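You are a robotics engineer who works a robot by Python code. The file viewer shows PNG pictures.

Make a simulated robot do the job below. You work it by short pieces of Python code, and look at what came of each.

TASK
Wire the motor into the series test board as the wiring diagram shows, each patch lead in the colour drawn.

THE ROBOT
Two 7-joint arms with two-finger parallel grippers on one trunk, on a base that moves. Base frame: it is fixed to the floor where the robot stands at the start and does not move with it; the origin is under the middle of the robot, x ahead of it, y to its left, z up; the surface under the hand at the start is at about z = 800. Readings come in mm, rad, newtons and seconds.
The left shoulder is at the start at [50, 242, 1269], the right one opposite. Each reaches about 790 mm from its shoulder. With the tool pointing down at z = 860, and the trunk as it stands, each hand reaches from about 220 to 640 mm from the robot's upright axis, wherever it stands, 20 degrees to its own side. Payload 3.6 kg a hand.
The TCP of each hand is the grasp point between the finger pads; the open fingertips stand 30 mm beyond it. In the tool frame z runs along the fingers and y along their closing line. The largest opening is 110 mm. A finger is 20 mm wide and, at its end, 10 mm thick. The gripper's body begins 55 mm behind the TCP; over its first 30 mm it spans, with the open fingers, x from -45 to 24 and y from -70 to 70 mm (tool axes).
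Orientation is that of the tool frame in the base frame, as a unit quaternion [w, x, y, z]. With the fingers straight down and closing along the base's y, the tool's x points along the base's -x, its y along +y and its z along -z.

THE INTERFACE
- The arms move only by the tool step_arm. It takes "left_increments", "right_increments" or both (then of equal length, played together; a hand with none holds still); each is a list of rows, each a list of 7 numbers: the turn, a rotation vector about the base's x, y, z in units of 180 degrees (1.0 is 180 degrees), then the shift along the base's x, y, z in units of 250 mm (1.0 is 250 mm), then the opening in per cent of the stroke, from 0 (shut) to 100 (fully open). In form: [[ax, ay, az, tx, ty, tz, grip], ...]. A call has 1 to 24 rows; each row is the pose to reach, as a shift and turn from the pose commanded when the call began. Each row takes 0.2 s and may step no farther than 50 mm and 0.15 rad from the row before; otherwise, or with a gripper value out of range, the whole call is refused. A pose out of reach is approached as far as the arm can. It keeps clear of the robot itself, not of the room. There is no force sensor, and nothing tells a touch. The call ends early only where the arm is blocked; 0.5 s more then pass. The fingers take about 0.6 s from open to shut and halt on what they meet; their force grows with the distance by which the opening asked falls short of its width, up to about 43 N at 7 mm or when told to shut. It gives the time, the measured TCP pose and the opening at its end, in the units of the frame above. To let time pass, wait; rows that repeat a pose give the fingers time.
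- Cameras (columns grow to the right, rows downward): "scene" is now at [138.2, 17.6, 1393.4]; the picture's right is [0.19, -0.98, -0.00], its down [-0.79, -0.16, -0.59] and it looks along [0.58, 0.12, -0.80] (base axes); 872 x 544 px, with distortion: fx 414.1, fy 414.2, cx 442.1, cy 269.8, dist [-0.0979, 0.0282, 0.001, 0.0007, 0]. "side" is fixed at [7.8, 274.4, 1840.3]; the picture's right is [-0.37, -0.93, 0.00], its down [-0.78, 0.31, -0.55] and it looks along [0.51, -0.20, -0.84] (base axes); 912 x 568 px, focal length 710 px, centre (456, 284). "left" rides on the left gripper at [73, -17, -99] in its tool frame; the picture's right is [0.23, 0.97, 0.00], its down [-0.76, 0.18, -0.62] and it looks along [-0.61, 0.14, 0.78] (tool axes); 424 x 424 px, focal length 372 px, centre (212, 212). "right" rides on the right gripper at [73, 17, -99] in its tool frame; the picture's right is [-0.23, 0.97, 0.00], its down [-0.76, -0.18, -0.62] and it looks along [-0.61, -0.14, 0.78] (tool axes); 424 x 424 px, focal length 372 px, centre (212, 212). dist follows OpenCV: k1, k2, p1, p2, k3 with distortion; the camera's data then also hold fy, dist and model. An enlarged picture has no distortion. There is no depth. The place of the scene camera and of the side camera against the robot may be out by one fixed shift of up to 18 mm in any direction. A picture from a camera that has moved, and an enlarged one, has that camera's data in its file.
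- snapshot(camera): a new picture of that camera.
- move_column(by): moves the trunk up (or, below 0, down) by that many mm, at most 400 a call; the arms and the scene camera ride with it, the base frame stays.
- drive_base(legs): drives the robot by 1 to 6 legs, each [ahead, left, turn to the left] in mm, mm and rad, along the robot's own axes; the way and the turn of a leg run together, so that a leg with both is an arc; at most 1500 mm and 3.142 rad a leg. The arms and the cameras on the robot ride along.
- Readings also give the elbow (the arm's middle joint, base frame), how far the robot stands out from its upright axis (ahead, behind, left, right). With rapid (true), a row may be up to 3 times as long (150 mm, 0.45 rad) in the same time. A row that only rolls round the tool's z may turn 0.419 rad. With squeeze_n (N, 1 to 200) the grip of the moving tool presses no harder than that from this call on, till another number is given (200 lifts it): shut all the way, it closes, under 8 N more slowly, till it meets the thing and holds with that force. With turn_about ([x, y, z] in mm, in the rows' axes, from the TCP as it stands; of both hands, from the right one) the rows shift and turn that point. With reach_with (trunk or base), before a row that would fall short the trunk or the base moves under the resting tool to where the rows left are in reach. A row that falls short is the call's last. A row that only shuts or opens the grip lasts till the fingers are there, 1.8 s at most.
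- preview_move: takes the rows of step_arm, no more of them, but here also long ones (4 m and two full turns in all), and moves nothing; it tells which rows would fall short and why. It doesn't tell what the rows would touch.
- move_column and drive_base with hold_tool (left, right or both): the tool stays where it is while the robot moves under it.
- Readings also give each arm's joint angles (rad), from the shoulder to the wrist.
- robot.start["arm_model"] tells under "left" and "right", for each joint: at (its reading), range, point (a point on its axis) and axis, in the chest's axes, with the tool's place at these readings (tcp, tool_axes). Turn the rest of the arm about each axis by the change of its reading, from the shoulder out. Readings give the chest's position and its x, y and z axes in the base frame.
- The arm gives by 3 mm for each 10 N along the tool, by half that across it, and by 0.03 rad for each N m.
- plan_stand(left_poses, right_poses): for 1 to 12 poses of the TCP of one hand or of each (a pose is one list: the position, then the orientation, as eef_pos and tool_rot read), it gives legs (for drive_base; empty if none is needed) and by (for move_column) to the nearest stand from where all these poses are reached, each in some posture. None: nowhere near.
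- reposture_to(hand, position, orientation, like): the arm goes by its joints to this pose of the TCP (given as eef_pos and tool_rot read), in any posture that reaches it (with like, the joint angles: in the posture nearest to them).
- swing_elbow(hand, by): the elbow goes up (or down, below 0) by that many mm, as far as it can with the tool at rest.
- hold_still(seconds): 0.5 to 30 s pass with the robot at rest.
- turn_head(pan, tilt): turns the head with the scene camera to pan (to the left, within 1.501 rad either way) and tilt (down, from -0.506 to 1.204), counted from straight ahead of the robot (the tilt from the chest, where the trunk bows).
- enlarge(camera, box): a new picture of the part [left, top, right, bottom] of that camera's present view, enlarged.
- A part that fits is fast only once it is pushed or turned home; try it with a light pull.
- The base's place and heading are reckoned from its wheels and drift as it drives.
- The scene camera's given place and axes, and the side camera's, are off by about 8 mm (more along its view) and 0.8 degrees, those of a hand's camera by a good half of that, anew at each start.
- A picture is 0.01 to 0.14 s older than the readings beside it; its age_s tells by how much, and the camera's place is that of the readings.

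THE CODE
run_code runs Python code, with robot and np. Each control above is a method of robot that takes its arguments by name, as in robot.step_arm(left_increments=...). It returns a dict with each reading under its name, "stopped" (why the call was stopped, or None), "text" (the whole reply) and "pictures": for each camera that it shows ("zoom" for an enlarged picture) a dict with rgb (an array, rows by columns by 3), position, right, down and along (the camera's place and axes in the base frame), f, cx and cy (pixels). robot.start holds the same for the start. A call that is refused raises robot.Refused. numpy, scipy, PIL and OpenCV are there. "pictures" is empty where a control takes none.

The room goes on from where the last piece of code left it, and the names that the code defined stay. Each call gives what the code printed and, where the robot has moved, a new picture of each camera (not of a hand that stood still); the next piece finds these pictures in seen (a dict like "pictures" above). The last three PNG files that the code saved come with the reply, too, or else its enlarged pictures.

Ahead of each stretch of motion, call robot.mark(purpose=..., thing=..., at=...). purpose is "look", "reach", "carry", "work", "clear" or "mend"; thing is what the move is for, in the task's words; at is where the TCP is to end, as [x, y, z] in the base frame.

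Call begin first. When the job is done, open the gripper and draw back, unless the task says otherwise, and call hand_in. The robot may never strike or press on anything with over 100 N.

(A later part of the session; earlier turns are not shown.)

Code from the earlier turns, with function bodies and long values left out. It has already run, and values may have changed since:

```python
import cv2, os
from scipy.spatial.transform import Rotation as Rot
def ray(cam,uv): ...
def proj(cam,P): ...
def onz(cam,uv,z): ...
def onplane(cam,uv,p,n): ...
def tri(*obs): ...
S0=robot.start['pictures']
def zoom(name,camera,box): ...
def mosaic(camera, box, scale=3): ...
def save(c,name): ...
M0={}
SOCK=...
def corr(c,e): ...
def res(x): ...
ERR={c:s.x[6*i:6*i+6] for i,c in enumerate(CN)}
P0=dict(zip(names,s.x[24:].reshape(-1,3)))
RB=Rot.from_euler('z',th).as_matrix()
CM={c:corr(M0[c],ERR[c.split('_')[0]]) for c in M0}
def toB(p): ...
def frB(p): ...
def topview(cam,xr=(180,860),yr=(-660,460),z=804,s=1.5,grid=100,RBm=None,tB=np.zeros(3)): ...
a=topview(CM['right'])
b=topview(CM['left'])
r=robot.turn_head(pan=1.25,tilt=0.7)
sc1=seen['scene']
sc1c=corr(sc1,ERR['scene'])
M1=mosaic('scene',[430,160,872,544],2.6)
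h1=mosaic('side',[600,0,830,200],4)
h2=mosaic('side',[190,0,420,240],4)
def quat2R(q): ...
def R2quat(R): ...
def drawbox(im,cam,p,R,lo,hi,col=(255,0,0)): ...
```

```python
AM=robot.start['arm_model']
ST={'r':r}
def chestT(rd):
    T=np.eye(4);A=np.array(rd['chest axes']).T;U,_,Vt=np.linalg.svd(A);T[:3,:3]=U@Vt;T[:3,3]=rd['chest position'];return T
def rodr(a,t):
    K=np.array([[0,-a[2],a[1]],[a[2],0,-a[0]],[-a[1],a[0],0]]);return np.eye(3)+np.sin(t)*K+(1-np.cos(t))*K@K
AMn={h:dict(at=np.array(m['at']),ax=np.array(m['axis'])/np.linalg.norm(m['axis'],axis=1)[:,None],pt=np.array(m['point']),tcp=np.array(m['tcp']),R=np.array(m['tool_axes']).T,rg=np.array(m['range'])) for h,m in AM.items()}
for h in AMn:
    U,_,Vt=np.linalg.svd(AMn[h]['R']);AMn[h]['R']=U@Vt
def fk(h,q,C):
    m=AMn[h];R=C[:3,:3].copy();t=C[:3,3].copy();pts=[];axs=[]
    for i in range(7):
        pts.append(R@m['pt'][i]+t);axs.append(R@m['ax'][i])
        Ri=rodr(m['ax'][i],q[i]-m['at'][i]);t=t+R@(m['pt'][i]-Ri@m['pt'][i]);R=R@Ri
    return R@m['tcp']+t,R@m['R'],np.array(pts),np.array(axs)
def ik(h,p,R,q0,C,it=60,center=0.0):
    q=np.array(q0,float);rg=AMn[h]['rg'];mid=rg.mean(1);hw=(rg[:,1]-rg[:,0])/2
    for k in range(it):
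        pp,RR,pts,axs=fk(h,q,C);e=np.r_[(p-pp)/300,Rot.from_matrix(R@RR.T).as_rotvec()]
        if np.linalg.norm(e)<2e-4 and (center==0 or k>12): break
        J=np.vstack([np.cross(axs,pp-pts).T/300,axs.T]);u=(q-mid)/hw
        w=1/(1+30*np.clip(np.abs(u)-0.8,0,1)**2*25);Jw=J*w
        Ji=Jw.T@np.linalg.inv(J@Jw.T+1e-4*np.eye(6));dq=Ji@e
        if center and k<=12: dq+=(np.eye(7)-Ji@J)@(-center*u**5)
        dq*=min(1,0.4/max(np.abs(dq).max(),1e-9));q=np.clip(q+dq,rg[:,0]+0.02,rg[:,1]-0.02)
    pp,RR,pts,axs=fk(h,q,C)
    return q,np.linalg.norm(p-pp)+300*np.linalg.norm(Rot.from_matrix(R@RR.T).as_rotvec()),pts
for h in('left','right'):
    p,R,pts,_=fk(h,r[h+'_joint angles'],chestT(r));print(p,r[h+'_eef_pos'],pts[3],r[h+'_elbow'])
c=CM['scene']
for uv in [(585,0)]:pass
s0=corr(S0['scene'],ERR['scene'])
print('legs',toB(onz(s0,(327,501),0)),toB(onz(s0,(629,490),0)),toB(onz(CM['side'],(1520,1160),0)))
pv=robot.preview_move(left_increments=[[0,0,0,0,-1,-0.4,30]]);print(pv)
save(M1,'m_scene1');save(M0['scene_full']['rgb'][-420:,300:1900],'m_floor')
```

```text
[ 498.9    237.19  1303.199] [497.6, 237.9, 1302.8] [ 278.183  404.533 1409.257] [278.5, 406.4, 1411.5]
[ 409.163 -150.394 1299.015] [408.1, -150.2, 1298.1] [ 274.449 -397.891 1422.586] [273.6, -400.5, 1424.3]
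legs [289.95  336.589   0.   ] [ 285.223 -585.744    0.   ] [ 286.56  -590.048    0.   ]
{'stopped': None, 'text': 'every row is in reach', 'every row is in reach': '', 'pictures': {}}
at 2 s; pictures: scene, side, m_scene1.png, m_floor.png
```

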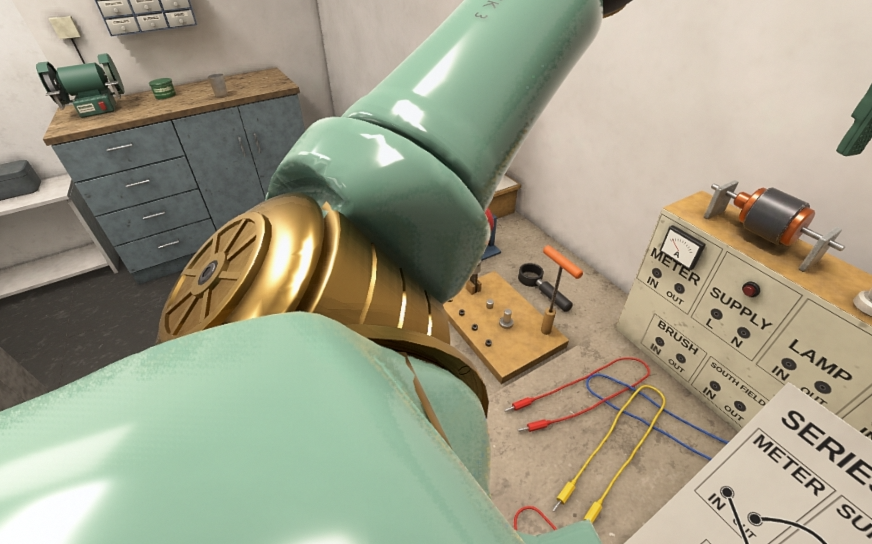

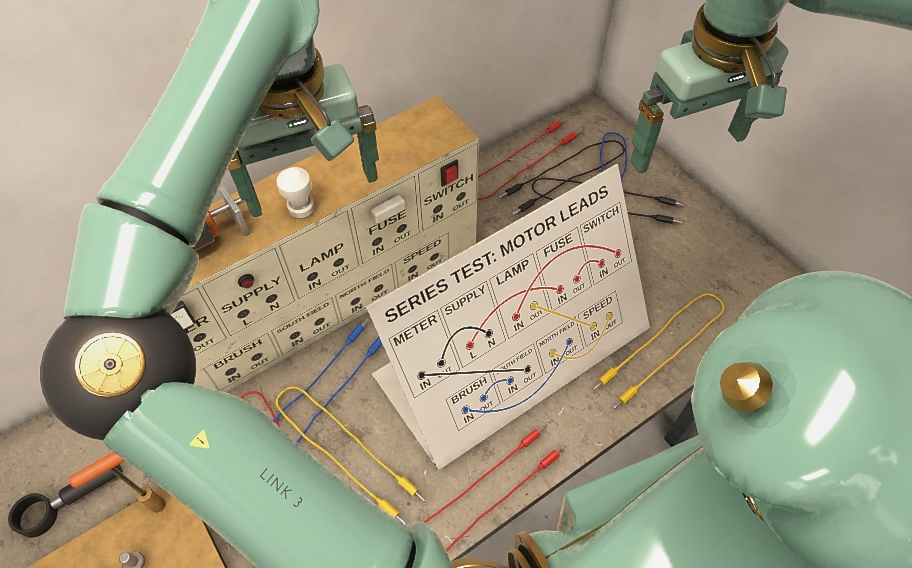

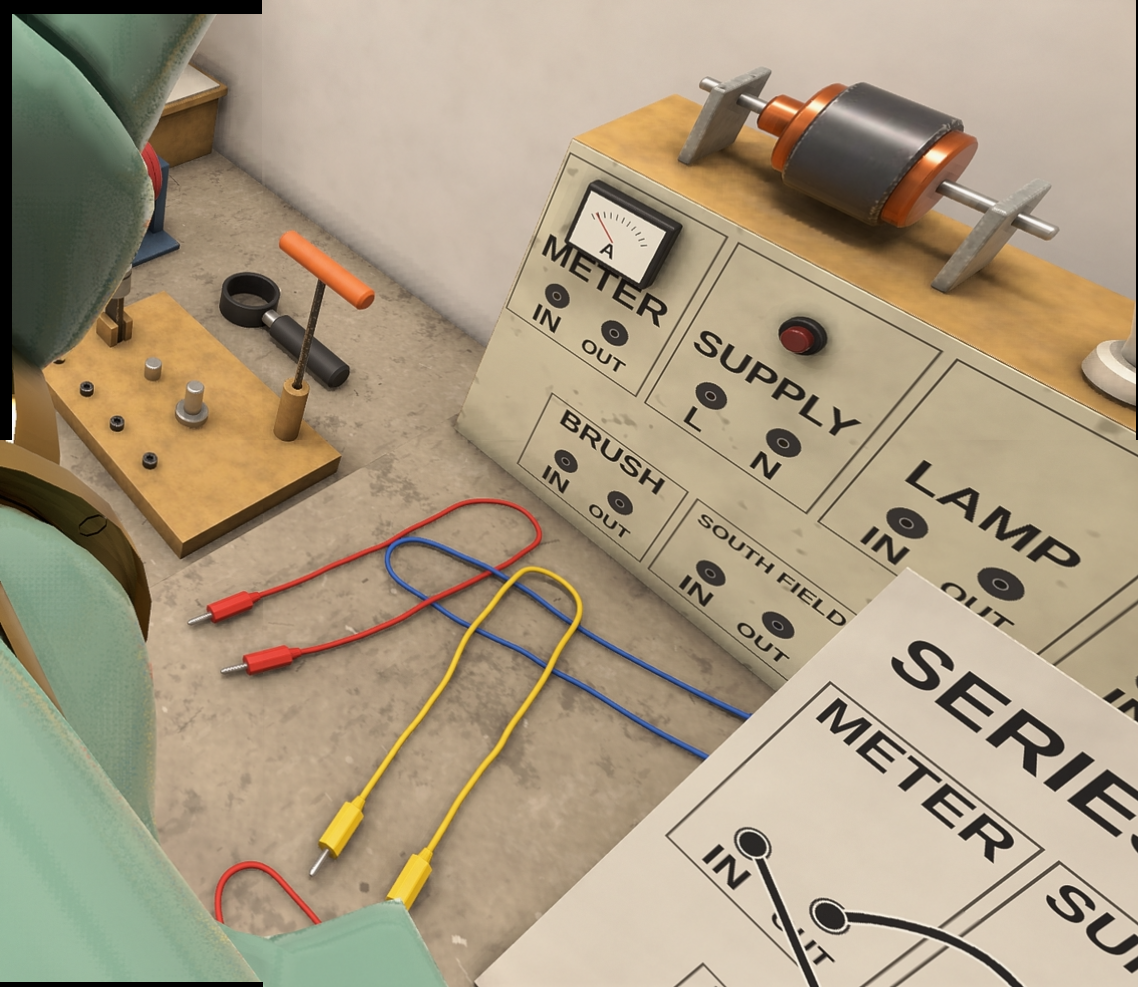

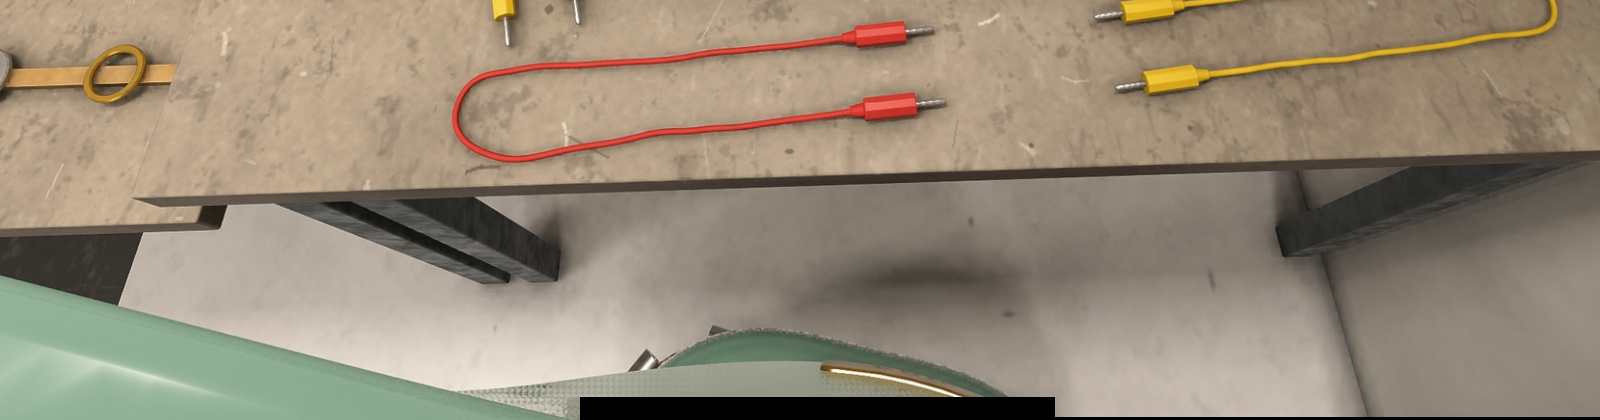

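```python
UP=np.array([0,0,1.])
def unit(v): v=np.array(v,float);return v/np.linalg.norm(v)
def graspR(d,beta):
    b=np.radians(beta);d=unit(d);z=np.sin(b)*d-np.cos(b)*UP;x=np.cos(b)*d+np.sin(b)*UP
    return np.stack([x,np.cross(z,x),z],1)
def dirv(a): return np.array([np.cos(np.radians(a)),np.sin(np.radians(a)),0])
PL={'YF1':(329,-172,95),'YF2':(287,-177,95),'RF1':(325,-74,-87),'RF2':(283,-77,-87),'YL1':(336,140,195),'YL2':(324,180,195),'RL1':(361,336,172),'RL2':(358,298,170),
'BL1':(641,52,-55),'BL2':(601,37,-69),'BR1':(523,-380,134),'BR2':(551,-350,134),'KA1':(514,-552,-128),'KA2':(487,-521,-130),'KB1':(726,-286,90),'KB2':(681,-283,90),'RC1':(811,-515,-83),'RC2':(769,-520,-83)}
SB={n:toB(P0[n]) for n in SOCK}
poses={}
for n,(x,y,a) in PL.items():
    d=dirv(a);poses[n]=(np.array([x,y,806])-(37+15.7)*d+22*UP,graspR(d,50))
for n in SOCK: poses[n]=(SB[n]+np.array([-37,0,22]),graspR([1,0,0],50))
C0=chestT(r)
def standC(x,y,hd,dz):
    T=np.eye(4);T[:3,:3]=Rot.from_euler('z',hd,degrees=True).as_matrix();T[:3,3]=(x,y,dz);return T@C0
def report(st,h='right'):
    C=standC(*st);sh=C[:3,:3]@AMn[h]['pt'][1]+C[:3,3];out=[]
    for n,(p,R) in poses.items():
        w=p-190*R[:,2];v=C[:3,:3].T@(w-sh);out.append('%s %d/%d'%(n,np.linalg.norm(w-sh),np.degrees(np.arctan2(v[1],v[0]))))
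    print(st,sh.round(),', '.join(out))
for st in [(0,0,-13.4,0),(0,150,30,0),(0,150,30,-100),(0,100,40,-120),(20,-150,40,-120),(0,250,20,-100)]: report(st)
for n in ['RC1','KB1']:
    p,R=poses[n];print(n,robot.plan_stand(right_poses=[list(frB(p))+R2quat(RB@R)])['text'])
```

```text
(0, 0, -13.4, 0) [  -7. -247. 1268.] YF1 490/-5, YF2 462/-8, RF1 584/59, RF2 560/63, YL1 760/51, YL2 776/54, RL1 853/56, RL2 821/54, BL1 774/52, BL2 780/52, BR1 788/-8, BR2 803/-5, KA1 732/0, KA2 708/2, KB1 833/-4, KB2 792/-5, RC1 857/8, RC2 819/7, meter_in 769/63, meter_out 737/60, sup_L 691/57, sup_N 661/54, lamp_in 621/49, lamp_out 597/46, fuse_in 564/40, fuse_out 546/36, sw_in 524/29, sw_out 514/24, brush_in 763/59, brush_out 734/56, south_in 692/52, south_out 667/49, north_in 632/44, north_out 612/40, speed_in 587/34, speed_out 574/29
(0, 150, 30, 0) [ 165.  -34. 1268.] YF1 496/-87, YF2 486/-93, RF1 385/14, RF2 369/22, YL1 532/1, YL2 542/6, RL1 610/10, RL2 583/7, BL1 542/4, BL2 547/4, BR1 765/-72, BR2 765/-69, KA1 673/-65, KA2 644/-64, KB1 786/-66, KB2 753/-68, RC1 754/-52, RC2 721/-54, meter_in 505/19, meter_out 474/16, sup_L 432/9, sup_N 407/4, lamp_in 376/-4, lamp_out 361/-10, fuse_in 348/-21, fuse_out 345/-29, sw_in 352/-41, sw_out 363/-48, brush_in 518/14, brush_out 493/10, south_in 460/3, south_out 442/-2, north_in 423/-12, north_out 415/-19, speed_in 413/-30, speed_out 417/-38
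(0, 150, 30, -100) [ 165.  -34. 1168.] YF1 439/-88, YF2 427/-94, RF1 308/15, RF2 288/23, YL1 479/1, YL2 490/6, RL1 564/10, RL2 535/7, BL1 490/4, BL2 496/4, BR1 729/-73, BR2 729/-69, KA1 632/-65, KA2 601/-65, KB1 751/-67, KB2 716/-69, RC1 717/-53, RC2 683/-55, meter_in 483/19, meter_out 451/16, sup_L 407/9, sup_N 380/4, lamp_in 347/-4, lamp_out 331/-11, fuse_in 316/-22, fuse_out 314/-30, sw_in 321/-42, sw_out 333/-49, brush_in 473/14, brush_out 445/10, south_in 408/3, south_out 388/-2, north_in 366/-12, north_out 358/-19, speed_in 354/-31, speed_out 359/-39
(0, 100, 40, -120) [ 194.  -53. 1148.] YF1 403/-101, YF2 393/-108, RF1 291/14, RF2 274/23, YL1 457/-3, YL2 472/1, RL1 548/4, RL2 517/1, BL1 470/-1, BL2 476/0, BR1 690/-83, BR2 690/-80, KA1 593/-76, KA2 561/-75, KB1 712/-77, KB2 677/-79, RC1 678/-62, RC2 644/-64, meter_in 478/14, meter_out 444/10, sup_L 395/4, sup_N 365/0, lamp_in 328/-8, lamp_out 308/-15, fuse_in 287/-28, fuse_out 282/-36, sw_in 286/-50, sw_out 297/-58, brush_in 460/9, brush_out 429/5, south_in 388/-1, south_out 365/-7, north_in 338/-17, north_out 326/-25, speed_in 319/-37, speed_out 321/-46
(20, -150, 40, -120) [ 214. -303. 1148.] YF1 247/-61, YF2 228/-70, RF1 480/35, RF2 471/40, YL1 617/17, YL2 644/20, RL1 728/20, RL2 688/18, BL1 635/18, BL2 643/18, BR1 535/-64, BR2 547/-60, KA1 474/-50, KA2 451/-47, KB1 577/-58, KB2 537/-59, RC1 605/-40, RC2 566/-41, meter_in 688/27, meter_out 648/26, sup_L 589/23, sup_N 549/21, lamp_in 493/18, lamp_out 456/15, fuse_in 404/9, fuse_out 372/5, sw_in 328/-2, sw_out 303/-9, brush_in 655/25, brush_out 616/23, south_in 560/20, south_out 524/18, north_in 471/14, north_out 438/10, speed_in 393/4, speed_out 367/-1
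(0, 250, 20, -100) [ 131.   40. 1168.] YF1 511/-80, YF2 499/-84, RF1 297/4, RF2 272/8, YL1 477/0, YL2 481/6, RL1 549/11, RL2 525/7, BL1 485/3, BL2 490/4, BR1 803/-65, BR2 801/-62, KA1 702/-59, KA2 670/-58, KB1 822/-60, KB2 788/-62, RC1 778/-47, RC2 746/-49, meter_in 455/20, meter_out 428/15, sup_L 394/8, sup_N 375/2, lamp_in 355/-7, lamp_out 349/-14, fuse_in 349/-25, fuse_out 356/-32, sw_in 376/-42, sw_out 395/-48, brush_in 453/14, brush_out 431/9, south_in 406/0, south_out 394/-5, north_in 385/-16, north_out 385/-23, speed_in 395/-33, speed_out 407/-39
RC1 legs: [[150.0, -75.0, 0.0], [0.0, 0.0, 1.047]]
by: -100.0
KB1 legs: [[150.0, -150.0, 0.0], [0.0, 0.0, 1.047]]
by: -100.0
at 2 s; pictures: scene, side
```

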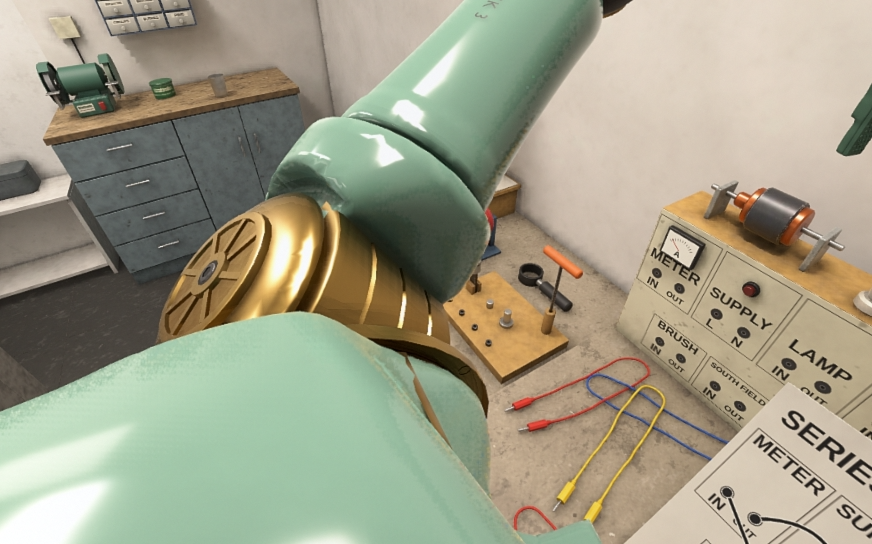

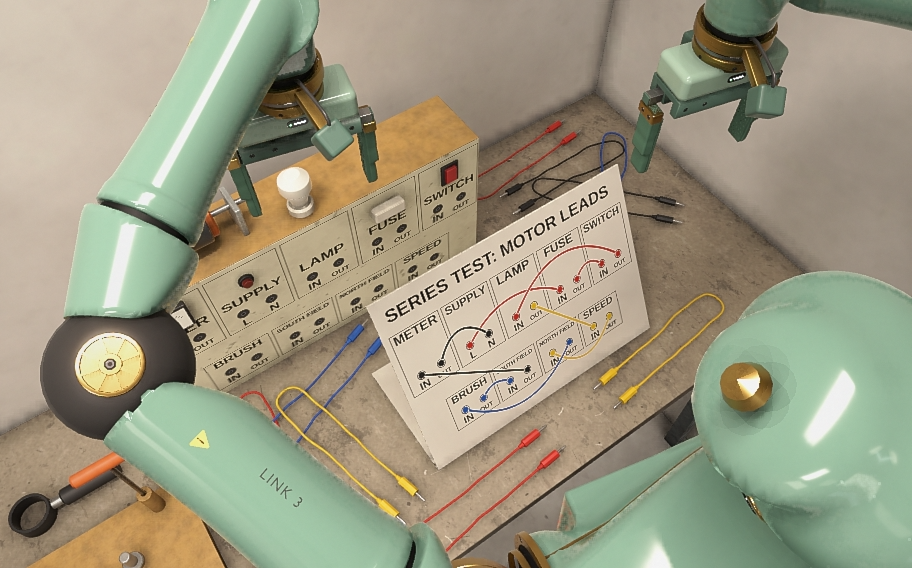

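```python
from scipy.interpolate import PchipInterpolator
from scipy.spatial.transform import Slerp
import itertools, pickle, time
b=toB(onz(s0,(187,285),820));o,d=ray(s0,(131,219));o=toB(o);d=toB(d);k=(b[0]-o[0])/d[0];print('T handle',b,o+k*d)
# bench frame <-> odometry frame
W=dict(R=RB.copy(),t=np.zeros(3))
def toB(p): return (np.array(p,float)-W['t'])@W['R']
def frB(p): return np.array(p,float)@W['R'].T+W['t']
def poseB(h,rd=None):
    rd=rd or ST['r'];return toB(rd[h+'_eef_pos']),W['R'].T@quat2R(rd[h+'_tool_rot'])
def chestB(rd=None):
    T=chestT(rd or ST['r']);T2=np.eye(4);T2[:3,:3]=W['R'].T@T[:3,:3];T2[:3,3]=toB(T[:3,3]);return T2
ENV={'table':((234,-616,770),(840,1500,800)),'board':((656.5,-180,800),(764,369,1078)),'meter':((640,275,1005),(657,352,1068)),'fuse':((633,-47,1022),(657,14,1052)),
'switch':((641,-145,1008),(657,-108,1062)),'pilot':((640,190,1022),(657,216,1048)),'lamp':((660,68,1078),(720,120,1170)),'armature':((655,160,1078),(735,362,1180)),'backwall':((838,-900,0),(1000,1500,2500)),'rightwall':((-1500,-800,0),(900,-616,2500)),
'fixture':((392,373,800),(560,592,826)),'thandle':((505,370,800),(540,460,965)),'hammer':((460,550,800),(510,620,940)),'vise':((370,640,800),(640,980,1030)),'rings':((295,372,800),(325,600,835))}
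def boxpts(lo,hi,step=12):
    g=[np.linspace(l,h_,max(2,int(np.ceil((h_-l)/step))+1)) for l,h_ in zip(lo,hi)]
    P=np.array(list(itertools.product(*g)));m=((np.abs(P-lo)<1e-6)|(np.abs(P-hi)<1e-6)).any(1);return P[m]
HP={}
for h,s_ in(('left',-1),('right',1)):
    ring=np.array([[46*np.cos(a),46*np.sin(a),z] for a in np.linspace(0,6.283,20) for z in(-100,-115,-130,-150)])
    Rc=np.stack([[-0.23*s_,0.97,0],[-0.76,-0.18*s_,-0.62],[-0.61,-0.14*s_,0.78]],1)
    HP[h]={'body':np.vstack([boxpts((-24,-61,-100),(24,61,-55)),boxpts((-45,-28,-100),(-24,28,-55)),ring]),'cam':boxpts((-17,-17,-30),(17,17,3))@Rc.T+[73,17*s_,-99]}
def fingerpts(w):
    a=np.vstack([boxpts((-10,0,8),(10,10,30),7),boxpts((-10,0,-55),(10,16,8),10)])+[0,w/2,0];return np.vstack([a,a*[1,-1,1]])
def sdbox(P,lo,hi):
    q=np.maximum(np.array(lo)-P,P-np.array(hi));return np.linalg.norm(np.maximum(q,0),axis=-1)+np.minimum(q.max(-1),0)
def clearance(h,p,R,w,pts=None,extra=None,env=None):
    env=env or ENV
    parts={k:(v@R.T+p,0) for k,v in HP[h].items()};parts['finger']=(fingerpts(w)@R.T+p,0)
    if extra is not None: parts['load']=(extra@R.T+p,0)
    if pts is not None:
        parts['upper']=(np.linspace(pts[1],pts[3],10),62);parts['fore']=(np.linspace(pts[3],pts[5],10),55)
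    out={}
    for k,(P,rad) in parts.items():
        out[k]=min((round(float(sdbox(P,*bx).min()-rad),1),n) for n,bx in env.items())
    return out
def spline(keys,v=42,wmax=0.135,ease=2.0):
    # keys: (p,R,grip[,speed factor of the stretch leading here]); returns rows of (p,R,grip)
    P=np.array([k[0] for k in keys],float);Rs=[Rot.from_matrix(k[1]) for k in keys];G=np.array([k[2] for k in keys],float)
    dr=[(Rs[i+1]*Rs[i].inv()).as_rotvec() for i in range(len(keys)-1)]
    dt=[max(np.linalg.norm(P[i+1]-P[i])/v,np.linalg.norm(dr[i])/wmax,0.3)/(keys[i+1][3] if len(keys[i+1])>3 else 1) for i in range(len(dr))]
    T=np.r_[0,np.cumsum(dt)];cum=np.vstack([np.zeros(3),np.cumsum(dr,0)])
    fp=PchipInterpolator(T,P);fr=PchipInterpolator(T,cum);fg=PchipInterpolator(T,G)
    def at(t):
        i=min(np.searchsorted(T,t,side='right')-1,len(dr)-1);return fp(t),(Rot.from_rotvec(fr(t)-cum[i])*Rs[i]),float(fg(t))
    ts=np.linspace(0,T[-1],400);A=[at(t) for t in ts]
    c=np.array([max(np.linalg.norm(A[i+1][0]-A[i][0])/48,(A[i+1][1]*A[i][1].inv()).magnitude()/0.144,ts[1]) for i in range(399)]);cs=np.r_[0,np.cumsum(c)];L=cs[-1]
    e=min(ease,L);n=int(np.ceil(L+e));tt=np.arange(1,n+1)/n*(L+e)
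    ss=np.where(tt<e,tt**2/(2*e),np.where(tt>L,L-(L+e-tt)**2/(2*e),tt-e/2))
    out=[at(t) for t in np.interp(ss,cs,ts)]
    return [(p,R.as_matrix(),g) for p,R,g in out]
def check(h,rows,q=None,C=None,extra=None,env=None,verbose=True):
    q=np.array(ST['r'][h+'_joint angles'] if q is None else q);C=chestB() if C is None else C;best={};emax=0;Q=[];rg=AMn[h]['rg'];el=[]
    for i,(p,R,g) in enumerate(rows):
        q,e,pts=ik(h,p,R,q,C);emax=max(emax,e);Q.append(q);el.append(pts[3])
        for k,v in clearance(h,p,R,g*1.1,pts,extra,env).items():
            if k not in best or v[0]<best[k][0]: best[k]=v+(i,)
    Q=np.array(Q);m=np.minimum(Q-rg[:,0],rg[:,1]-Q).min(0)
    if verbose: print(len(rows),'rows; ik err %.1f'%emax,'q end',q.round(2),'margin',m.round(2),'elbow',el[-1].round(),'\n  ',best)
    return q
CMD={}
def incs(h,rows,base=None):
    p0,R0=base
    return [list(Rot.from_matrix(W['R']@R@R0.T@W['R'].T).as_rotvec()/np.pi)+list(W['R']@(p-p0)/250)+[float(np.clip(g,0,100))] for p,R,g in rows]
def chunks(n):
    k=int(np.ceil(n/24));e=np.linspace(0,n,k+1).round().astype(int);return list(zip(e[:-1],e[1:]))
def preview(h,rows):
    idx=np.unique(np.linspace(0,len(rows)-1,min(24,len(rows))).round().astype(int))
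    return robot.preview_move(**{h+'_increments':incs(h,[rows[i] for i in idx],poseB(h))})['text']
def upd(rd):
    ST['r']=rd
    if rd['stopped']: print('STOPPED:',rd['stopped'])
    return rd
def play(h,rows,base=None,**kw):
    base=base or poseB(h)
    for a,b in chunks(len(rows)):
        rd=upd(robot.step_arm(**{h+'_increments':incs(h,rows[a:b],base)},**kw));base=rows[b-1][:2];CMD[h]=rows[b-1]
        p,R=poseB(h);err=p-base[0]
        if rd['stopped'] or np.linalg.norm(err)>8: print('ended early',rd['text']);return False
    print('t',rd['t'],h,'at',p.round(1),'err',err.round(1),'rot err %.3f'%Rot.from_matrix(R@base[1].T).magnitude(),'w',rd[h+'_width'],'q',rd[h+'_joint angles'],'elbow',toB(rd[h+'_elbow']).round())
    return True
def mark(purpose,thing,pB): robot.mark(purpose=purpose,thing=thing,at=[float(round(x,1)) for x in frB(pB)])
# card
cu=unit([149.9,0,257.6]);cn=np.array([-cu[2],0,cu[0]]);ctop=np.array([511.1,-111.3,1063.8])-1.5*cn
rl=np.radians(25);zc=-np.cos(rl)*cu-np.sin(rl)*np.array([0,1,0]);Rcard=np.stack([np.cross(-cn,zc),-cn,zc],1)
pcard=ctop-13*cu+[0,5,0]
p,R=poseB('left');print(p)
k1=(pcard+cu*75+[0,35,0],Rcard,45)
rows=spline([(p,R,100),((p+k1[0])/2+[-5,0,35],Slerp([0,1],Rot.from_matrix([R,Rcard]))(0.55).as_matrix(),65),k1])
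q=check('left',rows);print(preview('left',rows))
rows2=spline([k1,(pcard,Rcard,40)]);check('left',rows2,q);print(preview('left',rows+rows2))
```

```text
T handle [528.009 414.823 820.   ] [528.009 413.475 984.935]
[ 539.212  115.987 1302.8  ]
13 rows; ik err 0.1 q end [ 1.55  0.26 -1.32  0.89  2.69 -2.01  0.12] margin [0.75 0.66 0.83 0.86 0.03 0.57 1.43] elbow [ 417.  204. 1242.] 
   {'body': (58.4, 'board', 12), 'cam': (78.2, 'lamp', 12), 'finger': (71.0, 'fuse', 12), 'upper': (183.9, 'armature', 12), 'fore': (58.5, 'lamp', 12)}
every row is in reach
4 rows; ik err 0.0 q end [ 1.52  0.26 -1.55  1.03  2.64 -1.67 -0.03] margin [1.42 0.66 1.02 0.88 0.18 0.9  2.91] elbow [ 415.  201. 1226.] 
   {'body': (49.1, 'fuse', 2), 'cam': (81.6, 'lamp', 0), 'finger': (71.4, 'fuse', 0), 'upper': (182.2, 'armature', 2), 'fore': (53.2, 'lamp', 1)}
every row is in reach
at 2 s; pictures: scene, side
```

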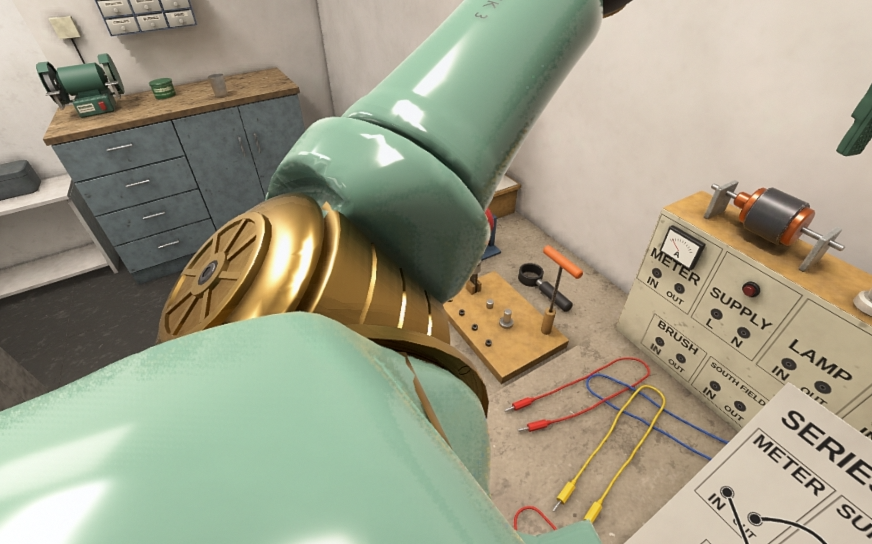

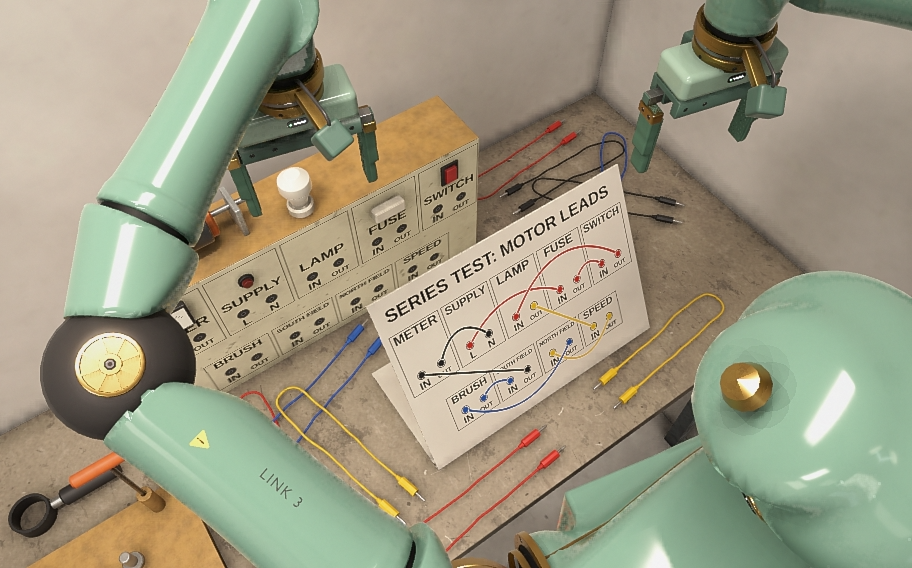

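```python
ENV['thandle']=((510,368,800),(545,460,1000))
mark('reach','wiring diagram card',pcard)
upd(robot.turn_head(pan=0.1,tilt=0.8))
play('left',rows)
```

```text
t 7.0 left at [ 544.9  -71.7 1116.1] err [ 1.4 -0.4 -0.5] rot err 0.005 w 49.9 q [1.494, 0.234, -1.187, 0.871, 2.625, -2.107, 0.185] elbow [ 414.  198. 1231.]
at 7 s; pictures: scene, left, side
```

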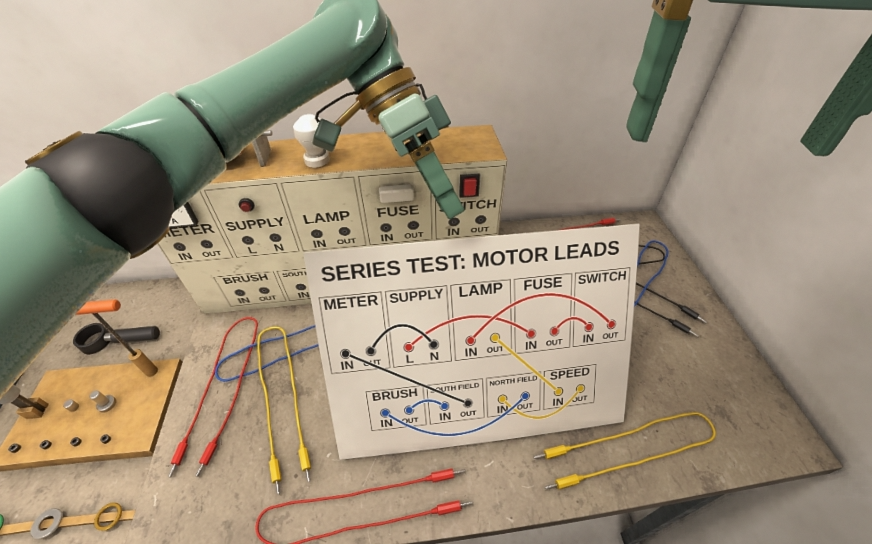

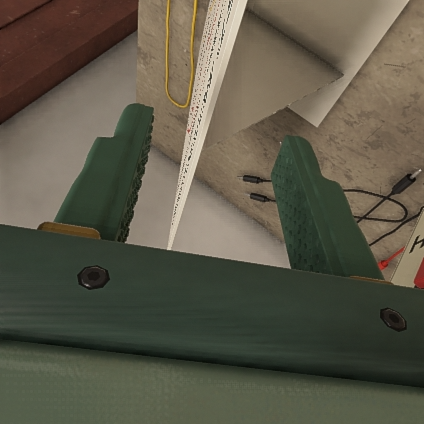

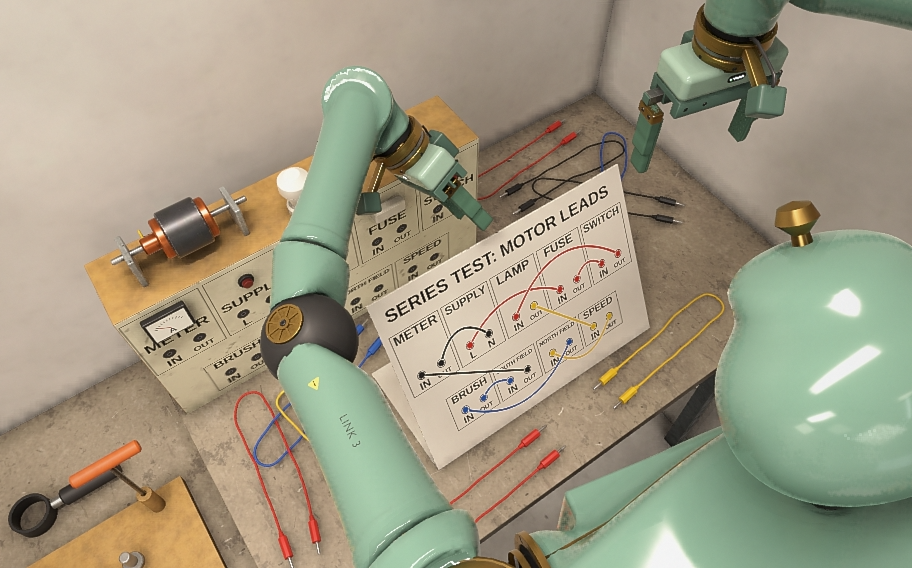

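```python
m=mosaic('left',[0,0,424,290],3);c=corr(m,ERR['left']);im=m['rgb'].copy()
def drawB(im,c,pts,col=(255,0,0)):
    uv=proj(c,frB(np.array(pts,float)))
    for a,b in zip(uv[:-1],uv[1:]): cv2.line(im,tuple(np.round(a).astype(int)),tuple(np.round(b).astype(int)),col,1,cv2.LINE_AA)
drawB(im,c,[(511,0,1064),(511,-320,1064),(361,-320,806),(552,-320,803),(552,-100,803)])
save(im,'l1')
for uv in [(0,340),(400,90),(400,0),(0,130)]:
    print(toB(onplane(c,uv,frB([0,-616,0]),W['R'][:,1])),toB(onz(c,uv,0)))
```

```text
[  31.066 -616.     950.514] [-2182.883 -3338.874     0.   ]
[  44.805 -616.     572.368] [ -443.193 -1232.14      0.   ]
[ -27.094 -616.     489.768] [ -445.716 -1079.962     0.   ]
[-112.878 -616.     824.269] [-1683.152 -2134.897     0.   ]
at 7 s; pictures: l1.png
```

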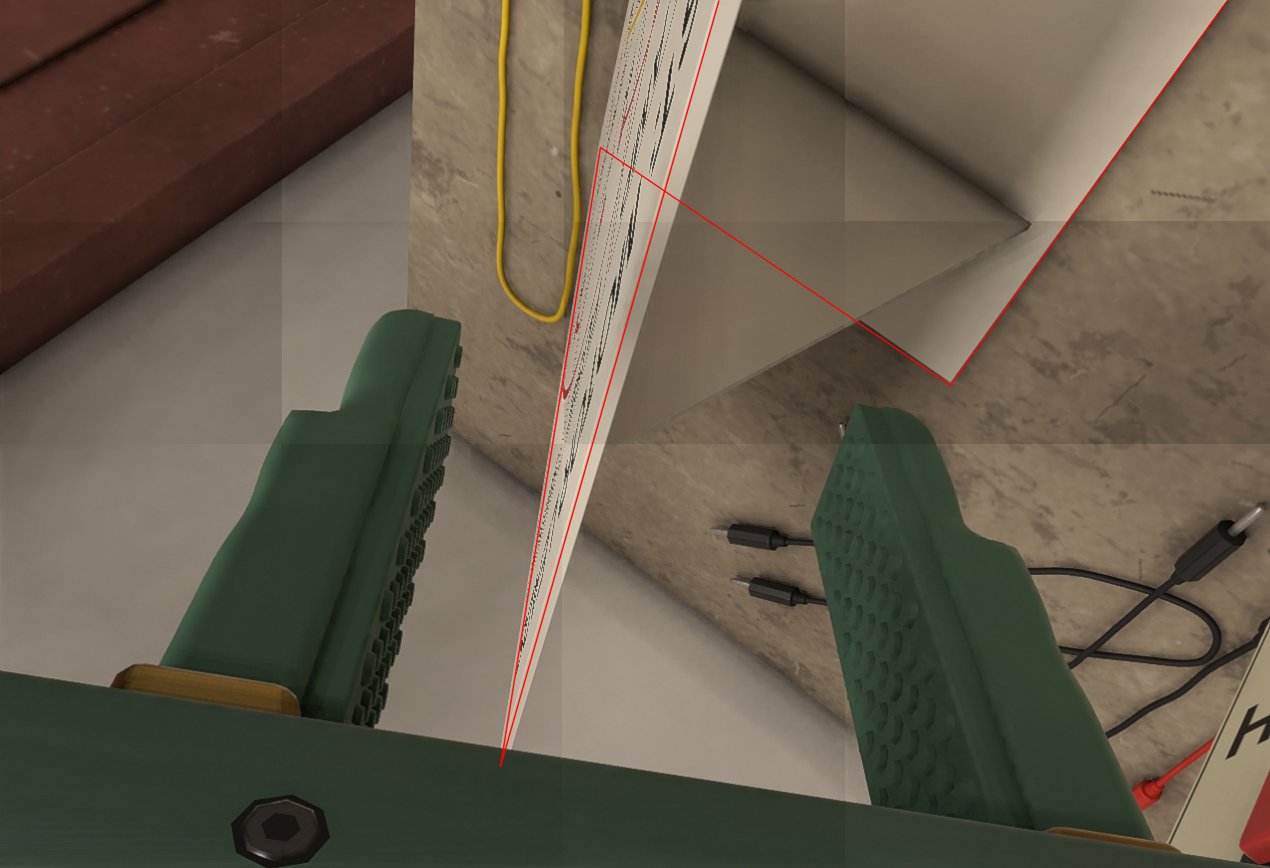

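```python
g0=toB(onz(c,(1030,226),803));print(g0)
for uv in[(850,325),(680,415),(610,452)]: 
    g=toB(onplane(c,uv,frB(g0),W['R'][:,1]));print(g,'below top',(ctop-g)@cu,'behind',(ctop-g)@cn)
```

```text
[ 541.636 -235.305  803.   ]
[ 515.55  -235.305  896.092] below top 142.71435698790413 behind 86.69577361708562
[ 494.373 -235.305  967.893] below top 91.30721840920579 behind 32.27913486502763
[ 486.611 -235.305  994.148] below top 72.51770300911363 behind 12.36520111848864
at 7 s; pictures: none, as the robot has not moved
```

```python
pcard=ctop-13*cu+[0,5,0]-0.5*cn
rows=spline([CMD['left'],(pcard,Rcard,25)],v=35)
rows+= [(pcard,Rcard,0)]
play('left',rows,base=CMD['left'][:2])
mark('carry','wiring diagram card',pcard+[0,0,10])
card_rest=(pcard.copy(),Rcard.copy())
play('left',[(pcard+[0,0,4],Rcard,0),(pcard+[0,0,9],Rcard,0)],base=CMD['left'][:2])
robot.enlarge(camera='scene',box=[290,330,650,480])
```

```text
t 8.8 left at [ 504.8 -106.2 1052.4] err [-1.5  0.1  0.8] rot err 0.003 w 2.5 q [1.349, 0.216, -1.189, 1.021, 2.426, -1.904, 0.15] elbow [ 407.  191. 1185.]
t 9.7 left at [ 506.1 -105.9 1061.6] err [-0.1  0.4  1. ] rot err 0.007 w 2.5 q [1.365, 0.222, -1.19, 1.033, 2.438, -1.913, 0.173] elbow [ 405.  193. 1191.]
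at 10 s; pictures: scene, left, side, 104_zoom.png
```

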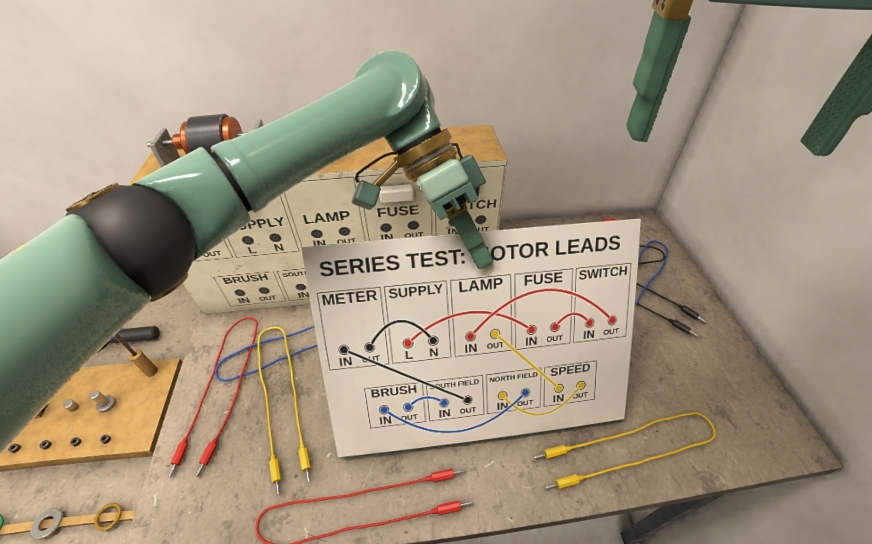

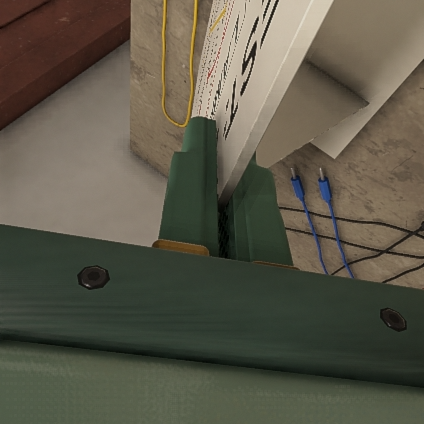

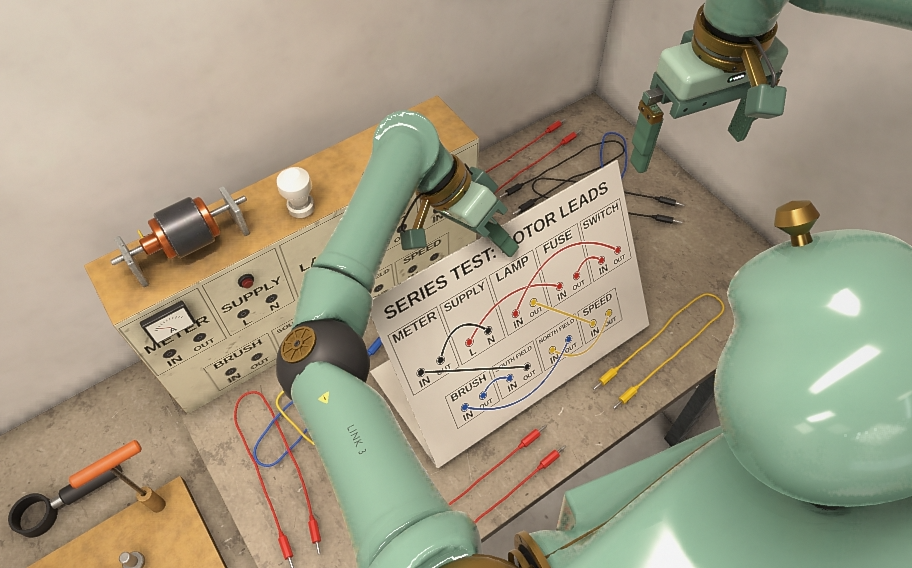

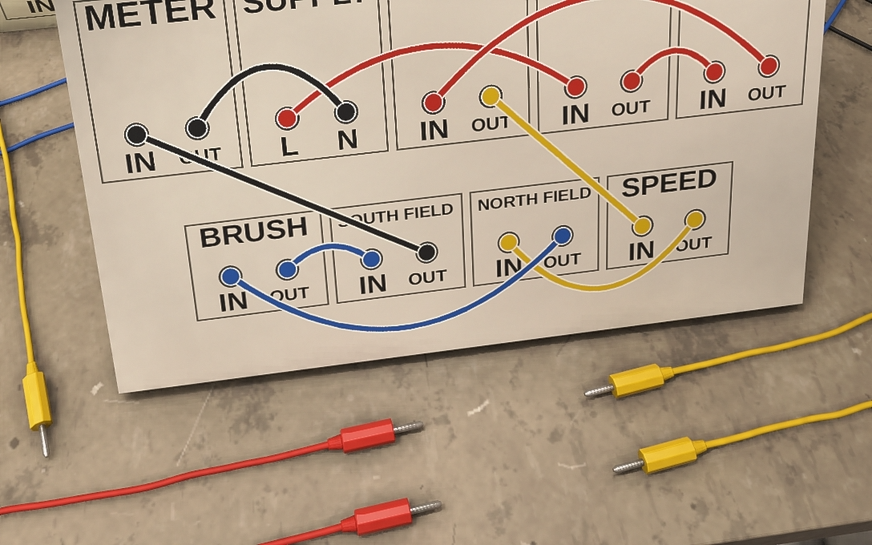

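```python
cardref=[(ST['r']['t'],robot.enlarge(camera='left',box=[190,60,290,160])['pictures']['zoom'])]
print('grey thing',toB(onz(sc1c,(40,390),0)),toB(onz(sc1c,(0,345),0)),toB(onz(sc1c,(40,390),800)))
def ik_all(h,p,R,C,n=24,seed=0):
    rng=np.random.default_rng(seed);rg=AMn[h]['rg'];out=[]
    for i in range(n):
        q0=rg[:,0]+(rg[:,1]-rg[:,0])*rng.uniform(0.15,0.85,7)
        q,e,pts=ik(h,p,R,q0,C,it=40,center=0.3)
        if e<1: out.append((np.minimum(q-rg[:,0],rg[:,1]-q).min(),q,pts[3]))
    return sorted(out,key=lambda a:-a[0])
st=(25,-60,52,-160);C=standC(*st);report(st)
for n,(p,R) in poses.items():
    if n in('meter_in','sup_N','fuse_in','sw_out','brush_in','north_in','speed_out') or n[0].isupper() and n[-1]=='1':
        s=[a for a in ik_all('right',p,R,C,14) if a[2][2]>950]
        print(n,[(round(a[0],2),a[1].round(1).tolist(),a[2].round().tolist()) for a in s[:2]])
```

```text
grey thing [-871.392 1703.011    0.   ] [-1076.644  2099.683     0.   ] [-320.28   781.736  800.   ]
(25, -60, 52, -160) [ 247. -169. 1108.] YF1 273/-112, YF2 265/-123, RF1 339/24, RF2 331/31, YL1 483/0, YL2 507/4, RL1 590/4, RL2 552/2, BL1 500/1, BL2 507/2, BR1 566/-91, BR2 570/-86, KA1 477/-80, KA2 447/-78, KB1 594/-84, KB2 557/-86, RC1 582/-66, RC2 544/-67, meter_in 551/13, meter_out 512/11, sup_L 454/8, sup_N 417/5, lamp_in 363/0, lamp_out 330/-5, fuse_in 286/-14, fuse_out 262/-22, sw_in 236/-36, sw_out 227/-46, brush_in 515/10, brush_out 477/8, south_in 423/4, south_out 389/0, north_in 341/-6, north_out 314/-12, speed_in 280/-23, speed_out 265/-32
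YF1 [(np.float64(0.12), [0.2, 2.0, -2.1, 2.4, -1.9, -1.0, -0.4], [460.0, -371.0, 1216.0]), (np.float64(0.12), [1.4, 0.9, 2.4, 2.4, -0.9, -2.2, -0.2], [553.0, -188.0, 1042.0])]
RF1 [(np.float64(0.09), [1.7, 0.4, -2.3, 2.1, -1.7, 1.8, -2.9], [513.0, -4.0, 1118.0]), (np.float64(0.04), [1.2, 0.6, -1.6, 2.1, -2.6, 2.8, 2.9], [520.0, -76.0, 986.0])]
YL1 [(np.float64(0.6), [1.2, 0.7, -1.4, 1.5, -1.6, 1.9, -2.4], [533.0, -93.0, 1005.0]), (np.float64(0.53), [1.0, 0.6, -1.1, 1.5, -2.0, 2.2, -2.5], [513.0, -98.0, 958.0])]
RL1 [(np.float64(0.56), [1.3, 0.2, -1.4, 0.6, -1.5, 1.8, -2.4], [457.0, 45.0, 1018.0]), (np.float64(0.56), [1.3, 0.2, -1.1, 0.6, -1.9, 2.0, -2.4], [449.0, 45.0, 1000.0])]
BL1 [(np.float64(0.37), [1.7, 0.5, -2.2, 1.4, 2.2, -2.2, 0.4], [528.0, -31.0, 1104.0])]
BR1 [(np.float64(0.59), [-0.1, 1.7, -1.5, 0.9, -0.5, 2.1, 2.4], [496.0, -359.0, 1122.0]), (np.float64(0.53), [0.3, 1.7, -1.8, 0.9, -2.3, -2.1, 0.8], [487.0, -370.0, 1124.0])]
KA1 [(np.float64(0.63), [1.2, 0.6, 1.9, 1.5, -1.7, -1.2, -1.6], [533.0, -128.0, 988.0]), (np.float64(0.49), [1.6, 2.1, -2.1, 1.5, 2.0, -2.2, 0.3], [397.0, -444.0, 1107.0])]
KB1 [(np.float64(0.48), [0.5, 1.5, -1.7, 0.5, -2.1, -1.9, 1.5], [499.0, -351.0, 1071.0]), (np.float64(0.48), [-0.1, 1.1, 1.0, 0.5, 2.3, -2.3, 2.1], [471.0, -352.0, 989.0])]
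RC1 [(np.float64(0.69), [0.2, 1.3, -0.2, 0.7, 1.1, -1.7, -0.9], [507.0, -322.0, 1025.0]), (np.float64(0.69), [1.0, 0.7, 1.6, 0.7, -1.3, -1.2, -1.7], [534.0, -181.0, 983.0])]
meter_in [(np.float64(0.65), [1.6, 0.2, -1.4, 1.0, 1.3, -2.1, -0.8], [475.0, 46.0, 1092.0]), (np.float64(0.63), [1.5, 0.2, -1.3, 1.0, 1.2, -2.2, -0.9], [472.0, 47.0, 1076.0])]
sup_N [(np.float64(0.55), [1.7, 0.8, -1.6, 1.8, 1.6, -2.3, -0.4], [552.0, -97.0, 1123.0]), (np.float64(0.46), [1.6, 0.8, -1.5, 1.8, 1.6, -2.4, -0.4], [552.0, -97.0, 1103.0])]
fuse_in [(np.float64(0.17), [1.4, 1.3, -1.2, 2.3, 1.6, -2.4, -0.5], [541.0, -275.0, 1089.0]), (np.float64(0.17), [-0.4, 2.1, 0.3, 2.3, 1.5, -1.7, -0.5], [517.0, -248.0, 1247.0])]
sw_out []
brush_in [(np.float64(0.74), [1.2, 0.4, -1.3, 1.3, 1.0, -2.1, -0.8], [493.0, -9.0, 997.0]), (np.float64(0.02), [1.7, 0.4, -2.0, 1.3, -2.8, 1.8, 1.5], [503.0, 12.0, 1100.0])]
north_in [(np.float64(0.38), [0.8, 1.0, -0.9, 2.1, 1.1, -2.3, -0.6], [526.0, -224.0, 977.0]), (np.float64(0.17), [-1.0, 2.3, 0.5, 2.1, 1.3, -1.7, -0.2], [546.0, -134.0, 1196.0])]
speed_out [(np.float64(0.08), [1.7, 1.7, -2.1, 2.4, 0.9, -1.8, -0.7], [491.0, -365.0, 1094.0]), (np.float64(0.08), [1.4, 1.7, -1.8, 2.4, 0.9, -1.8, -0.6], [494.0, -362.0, 1101.0])]
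at 10 s; pictures: 106_zoom.png
```

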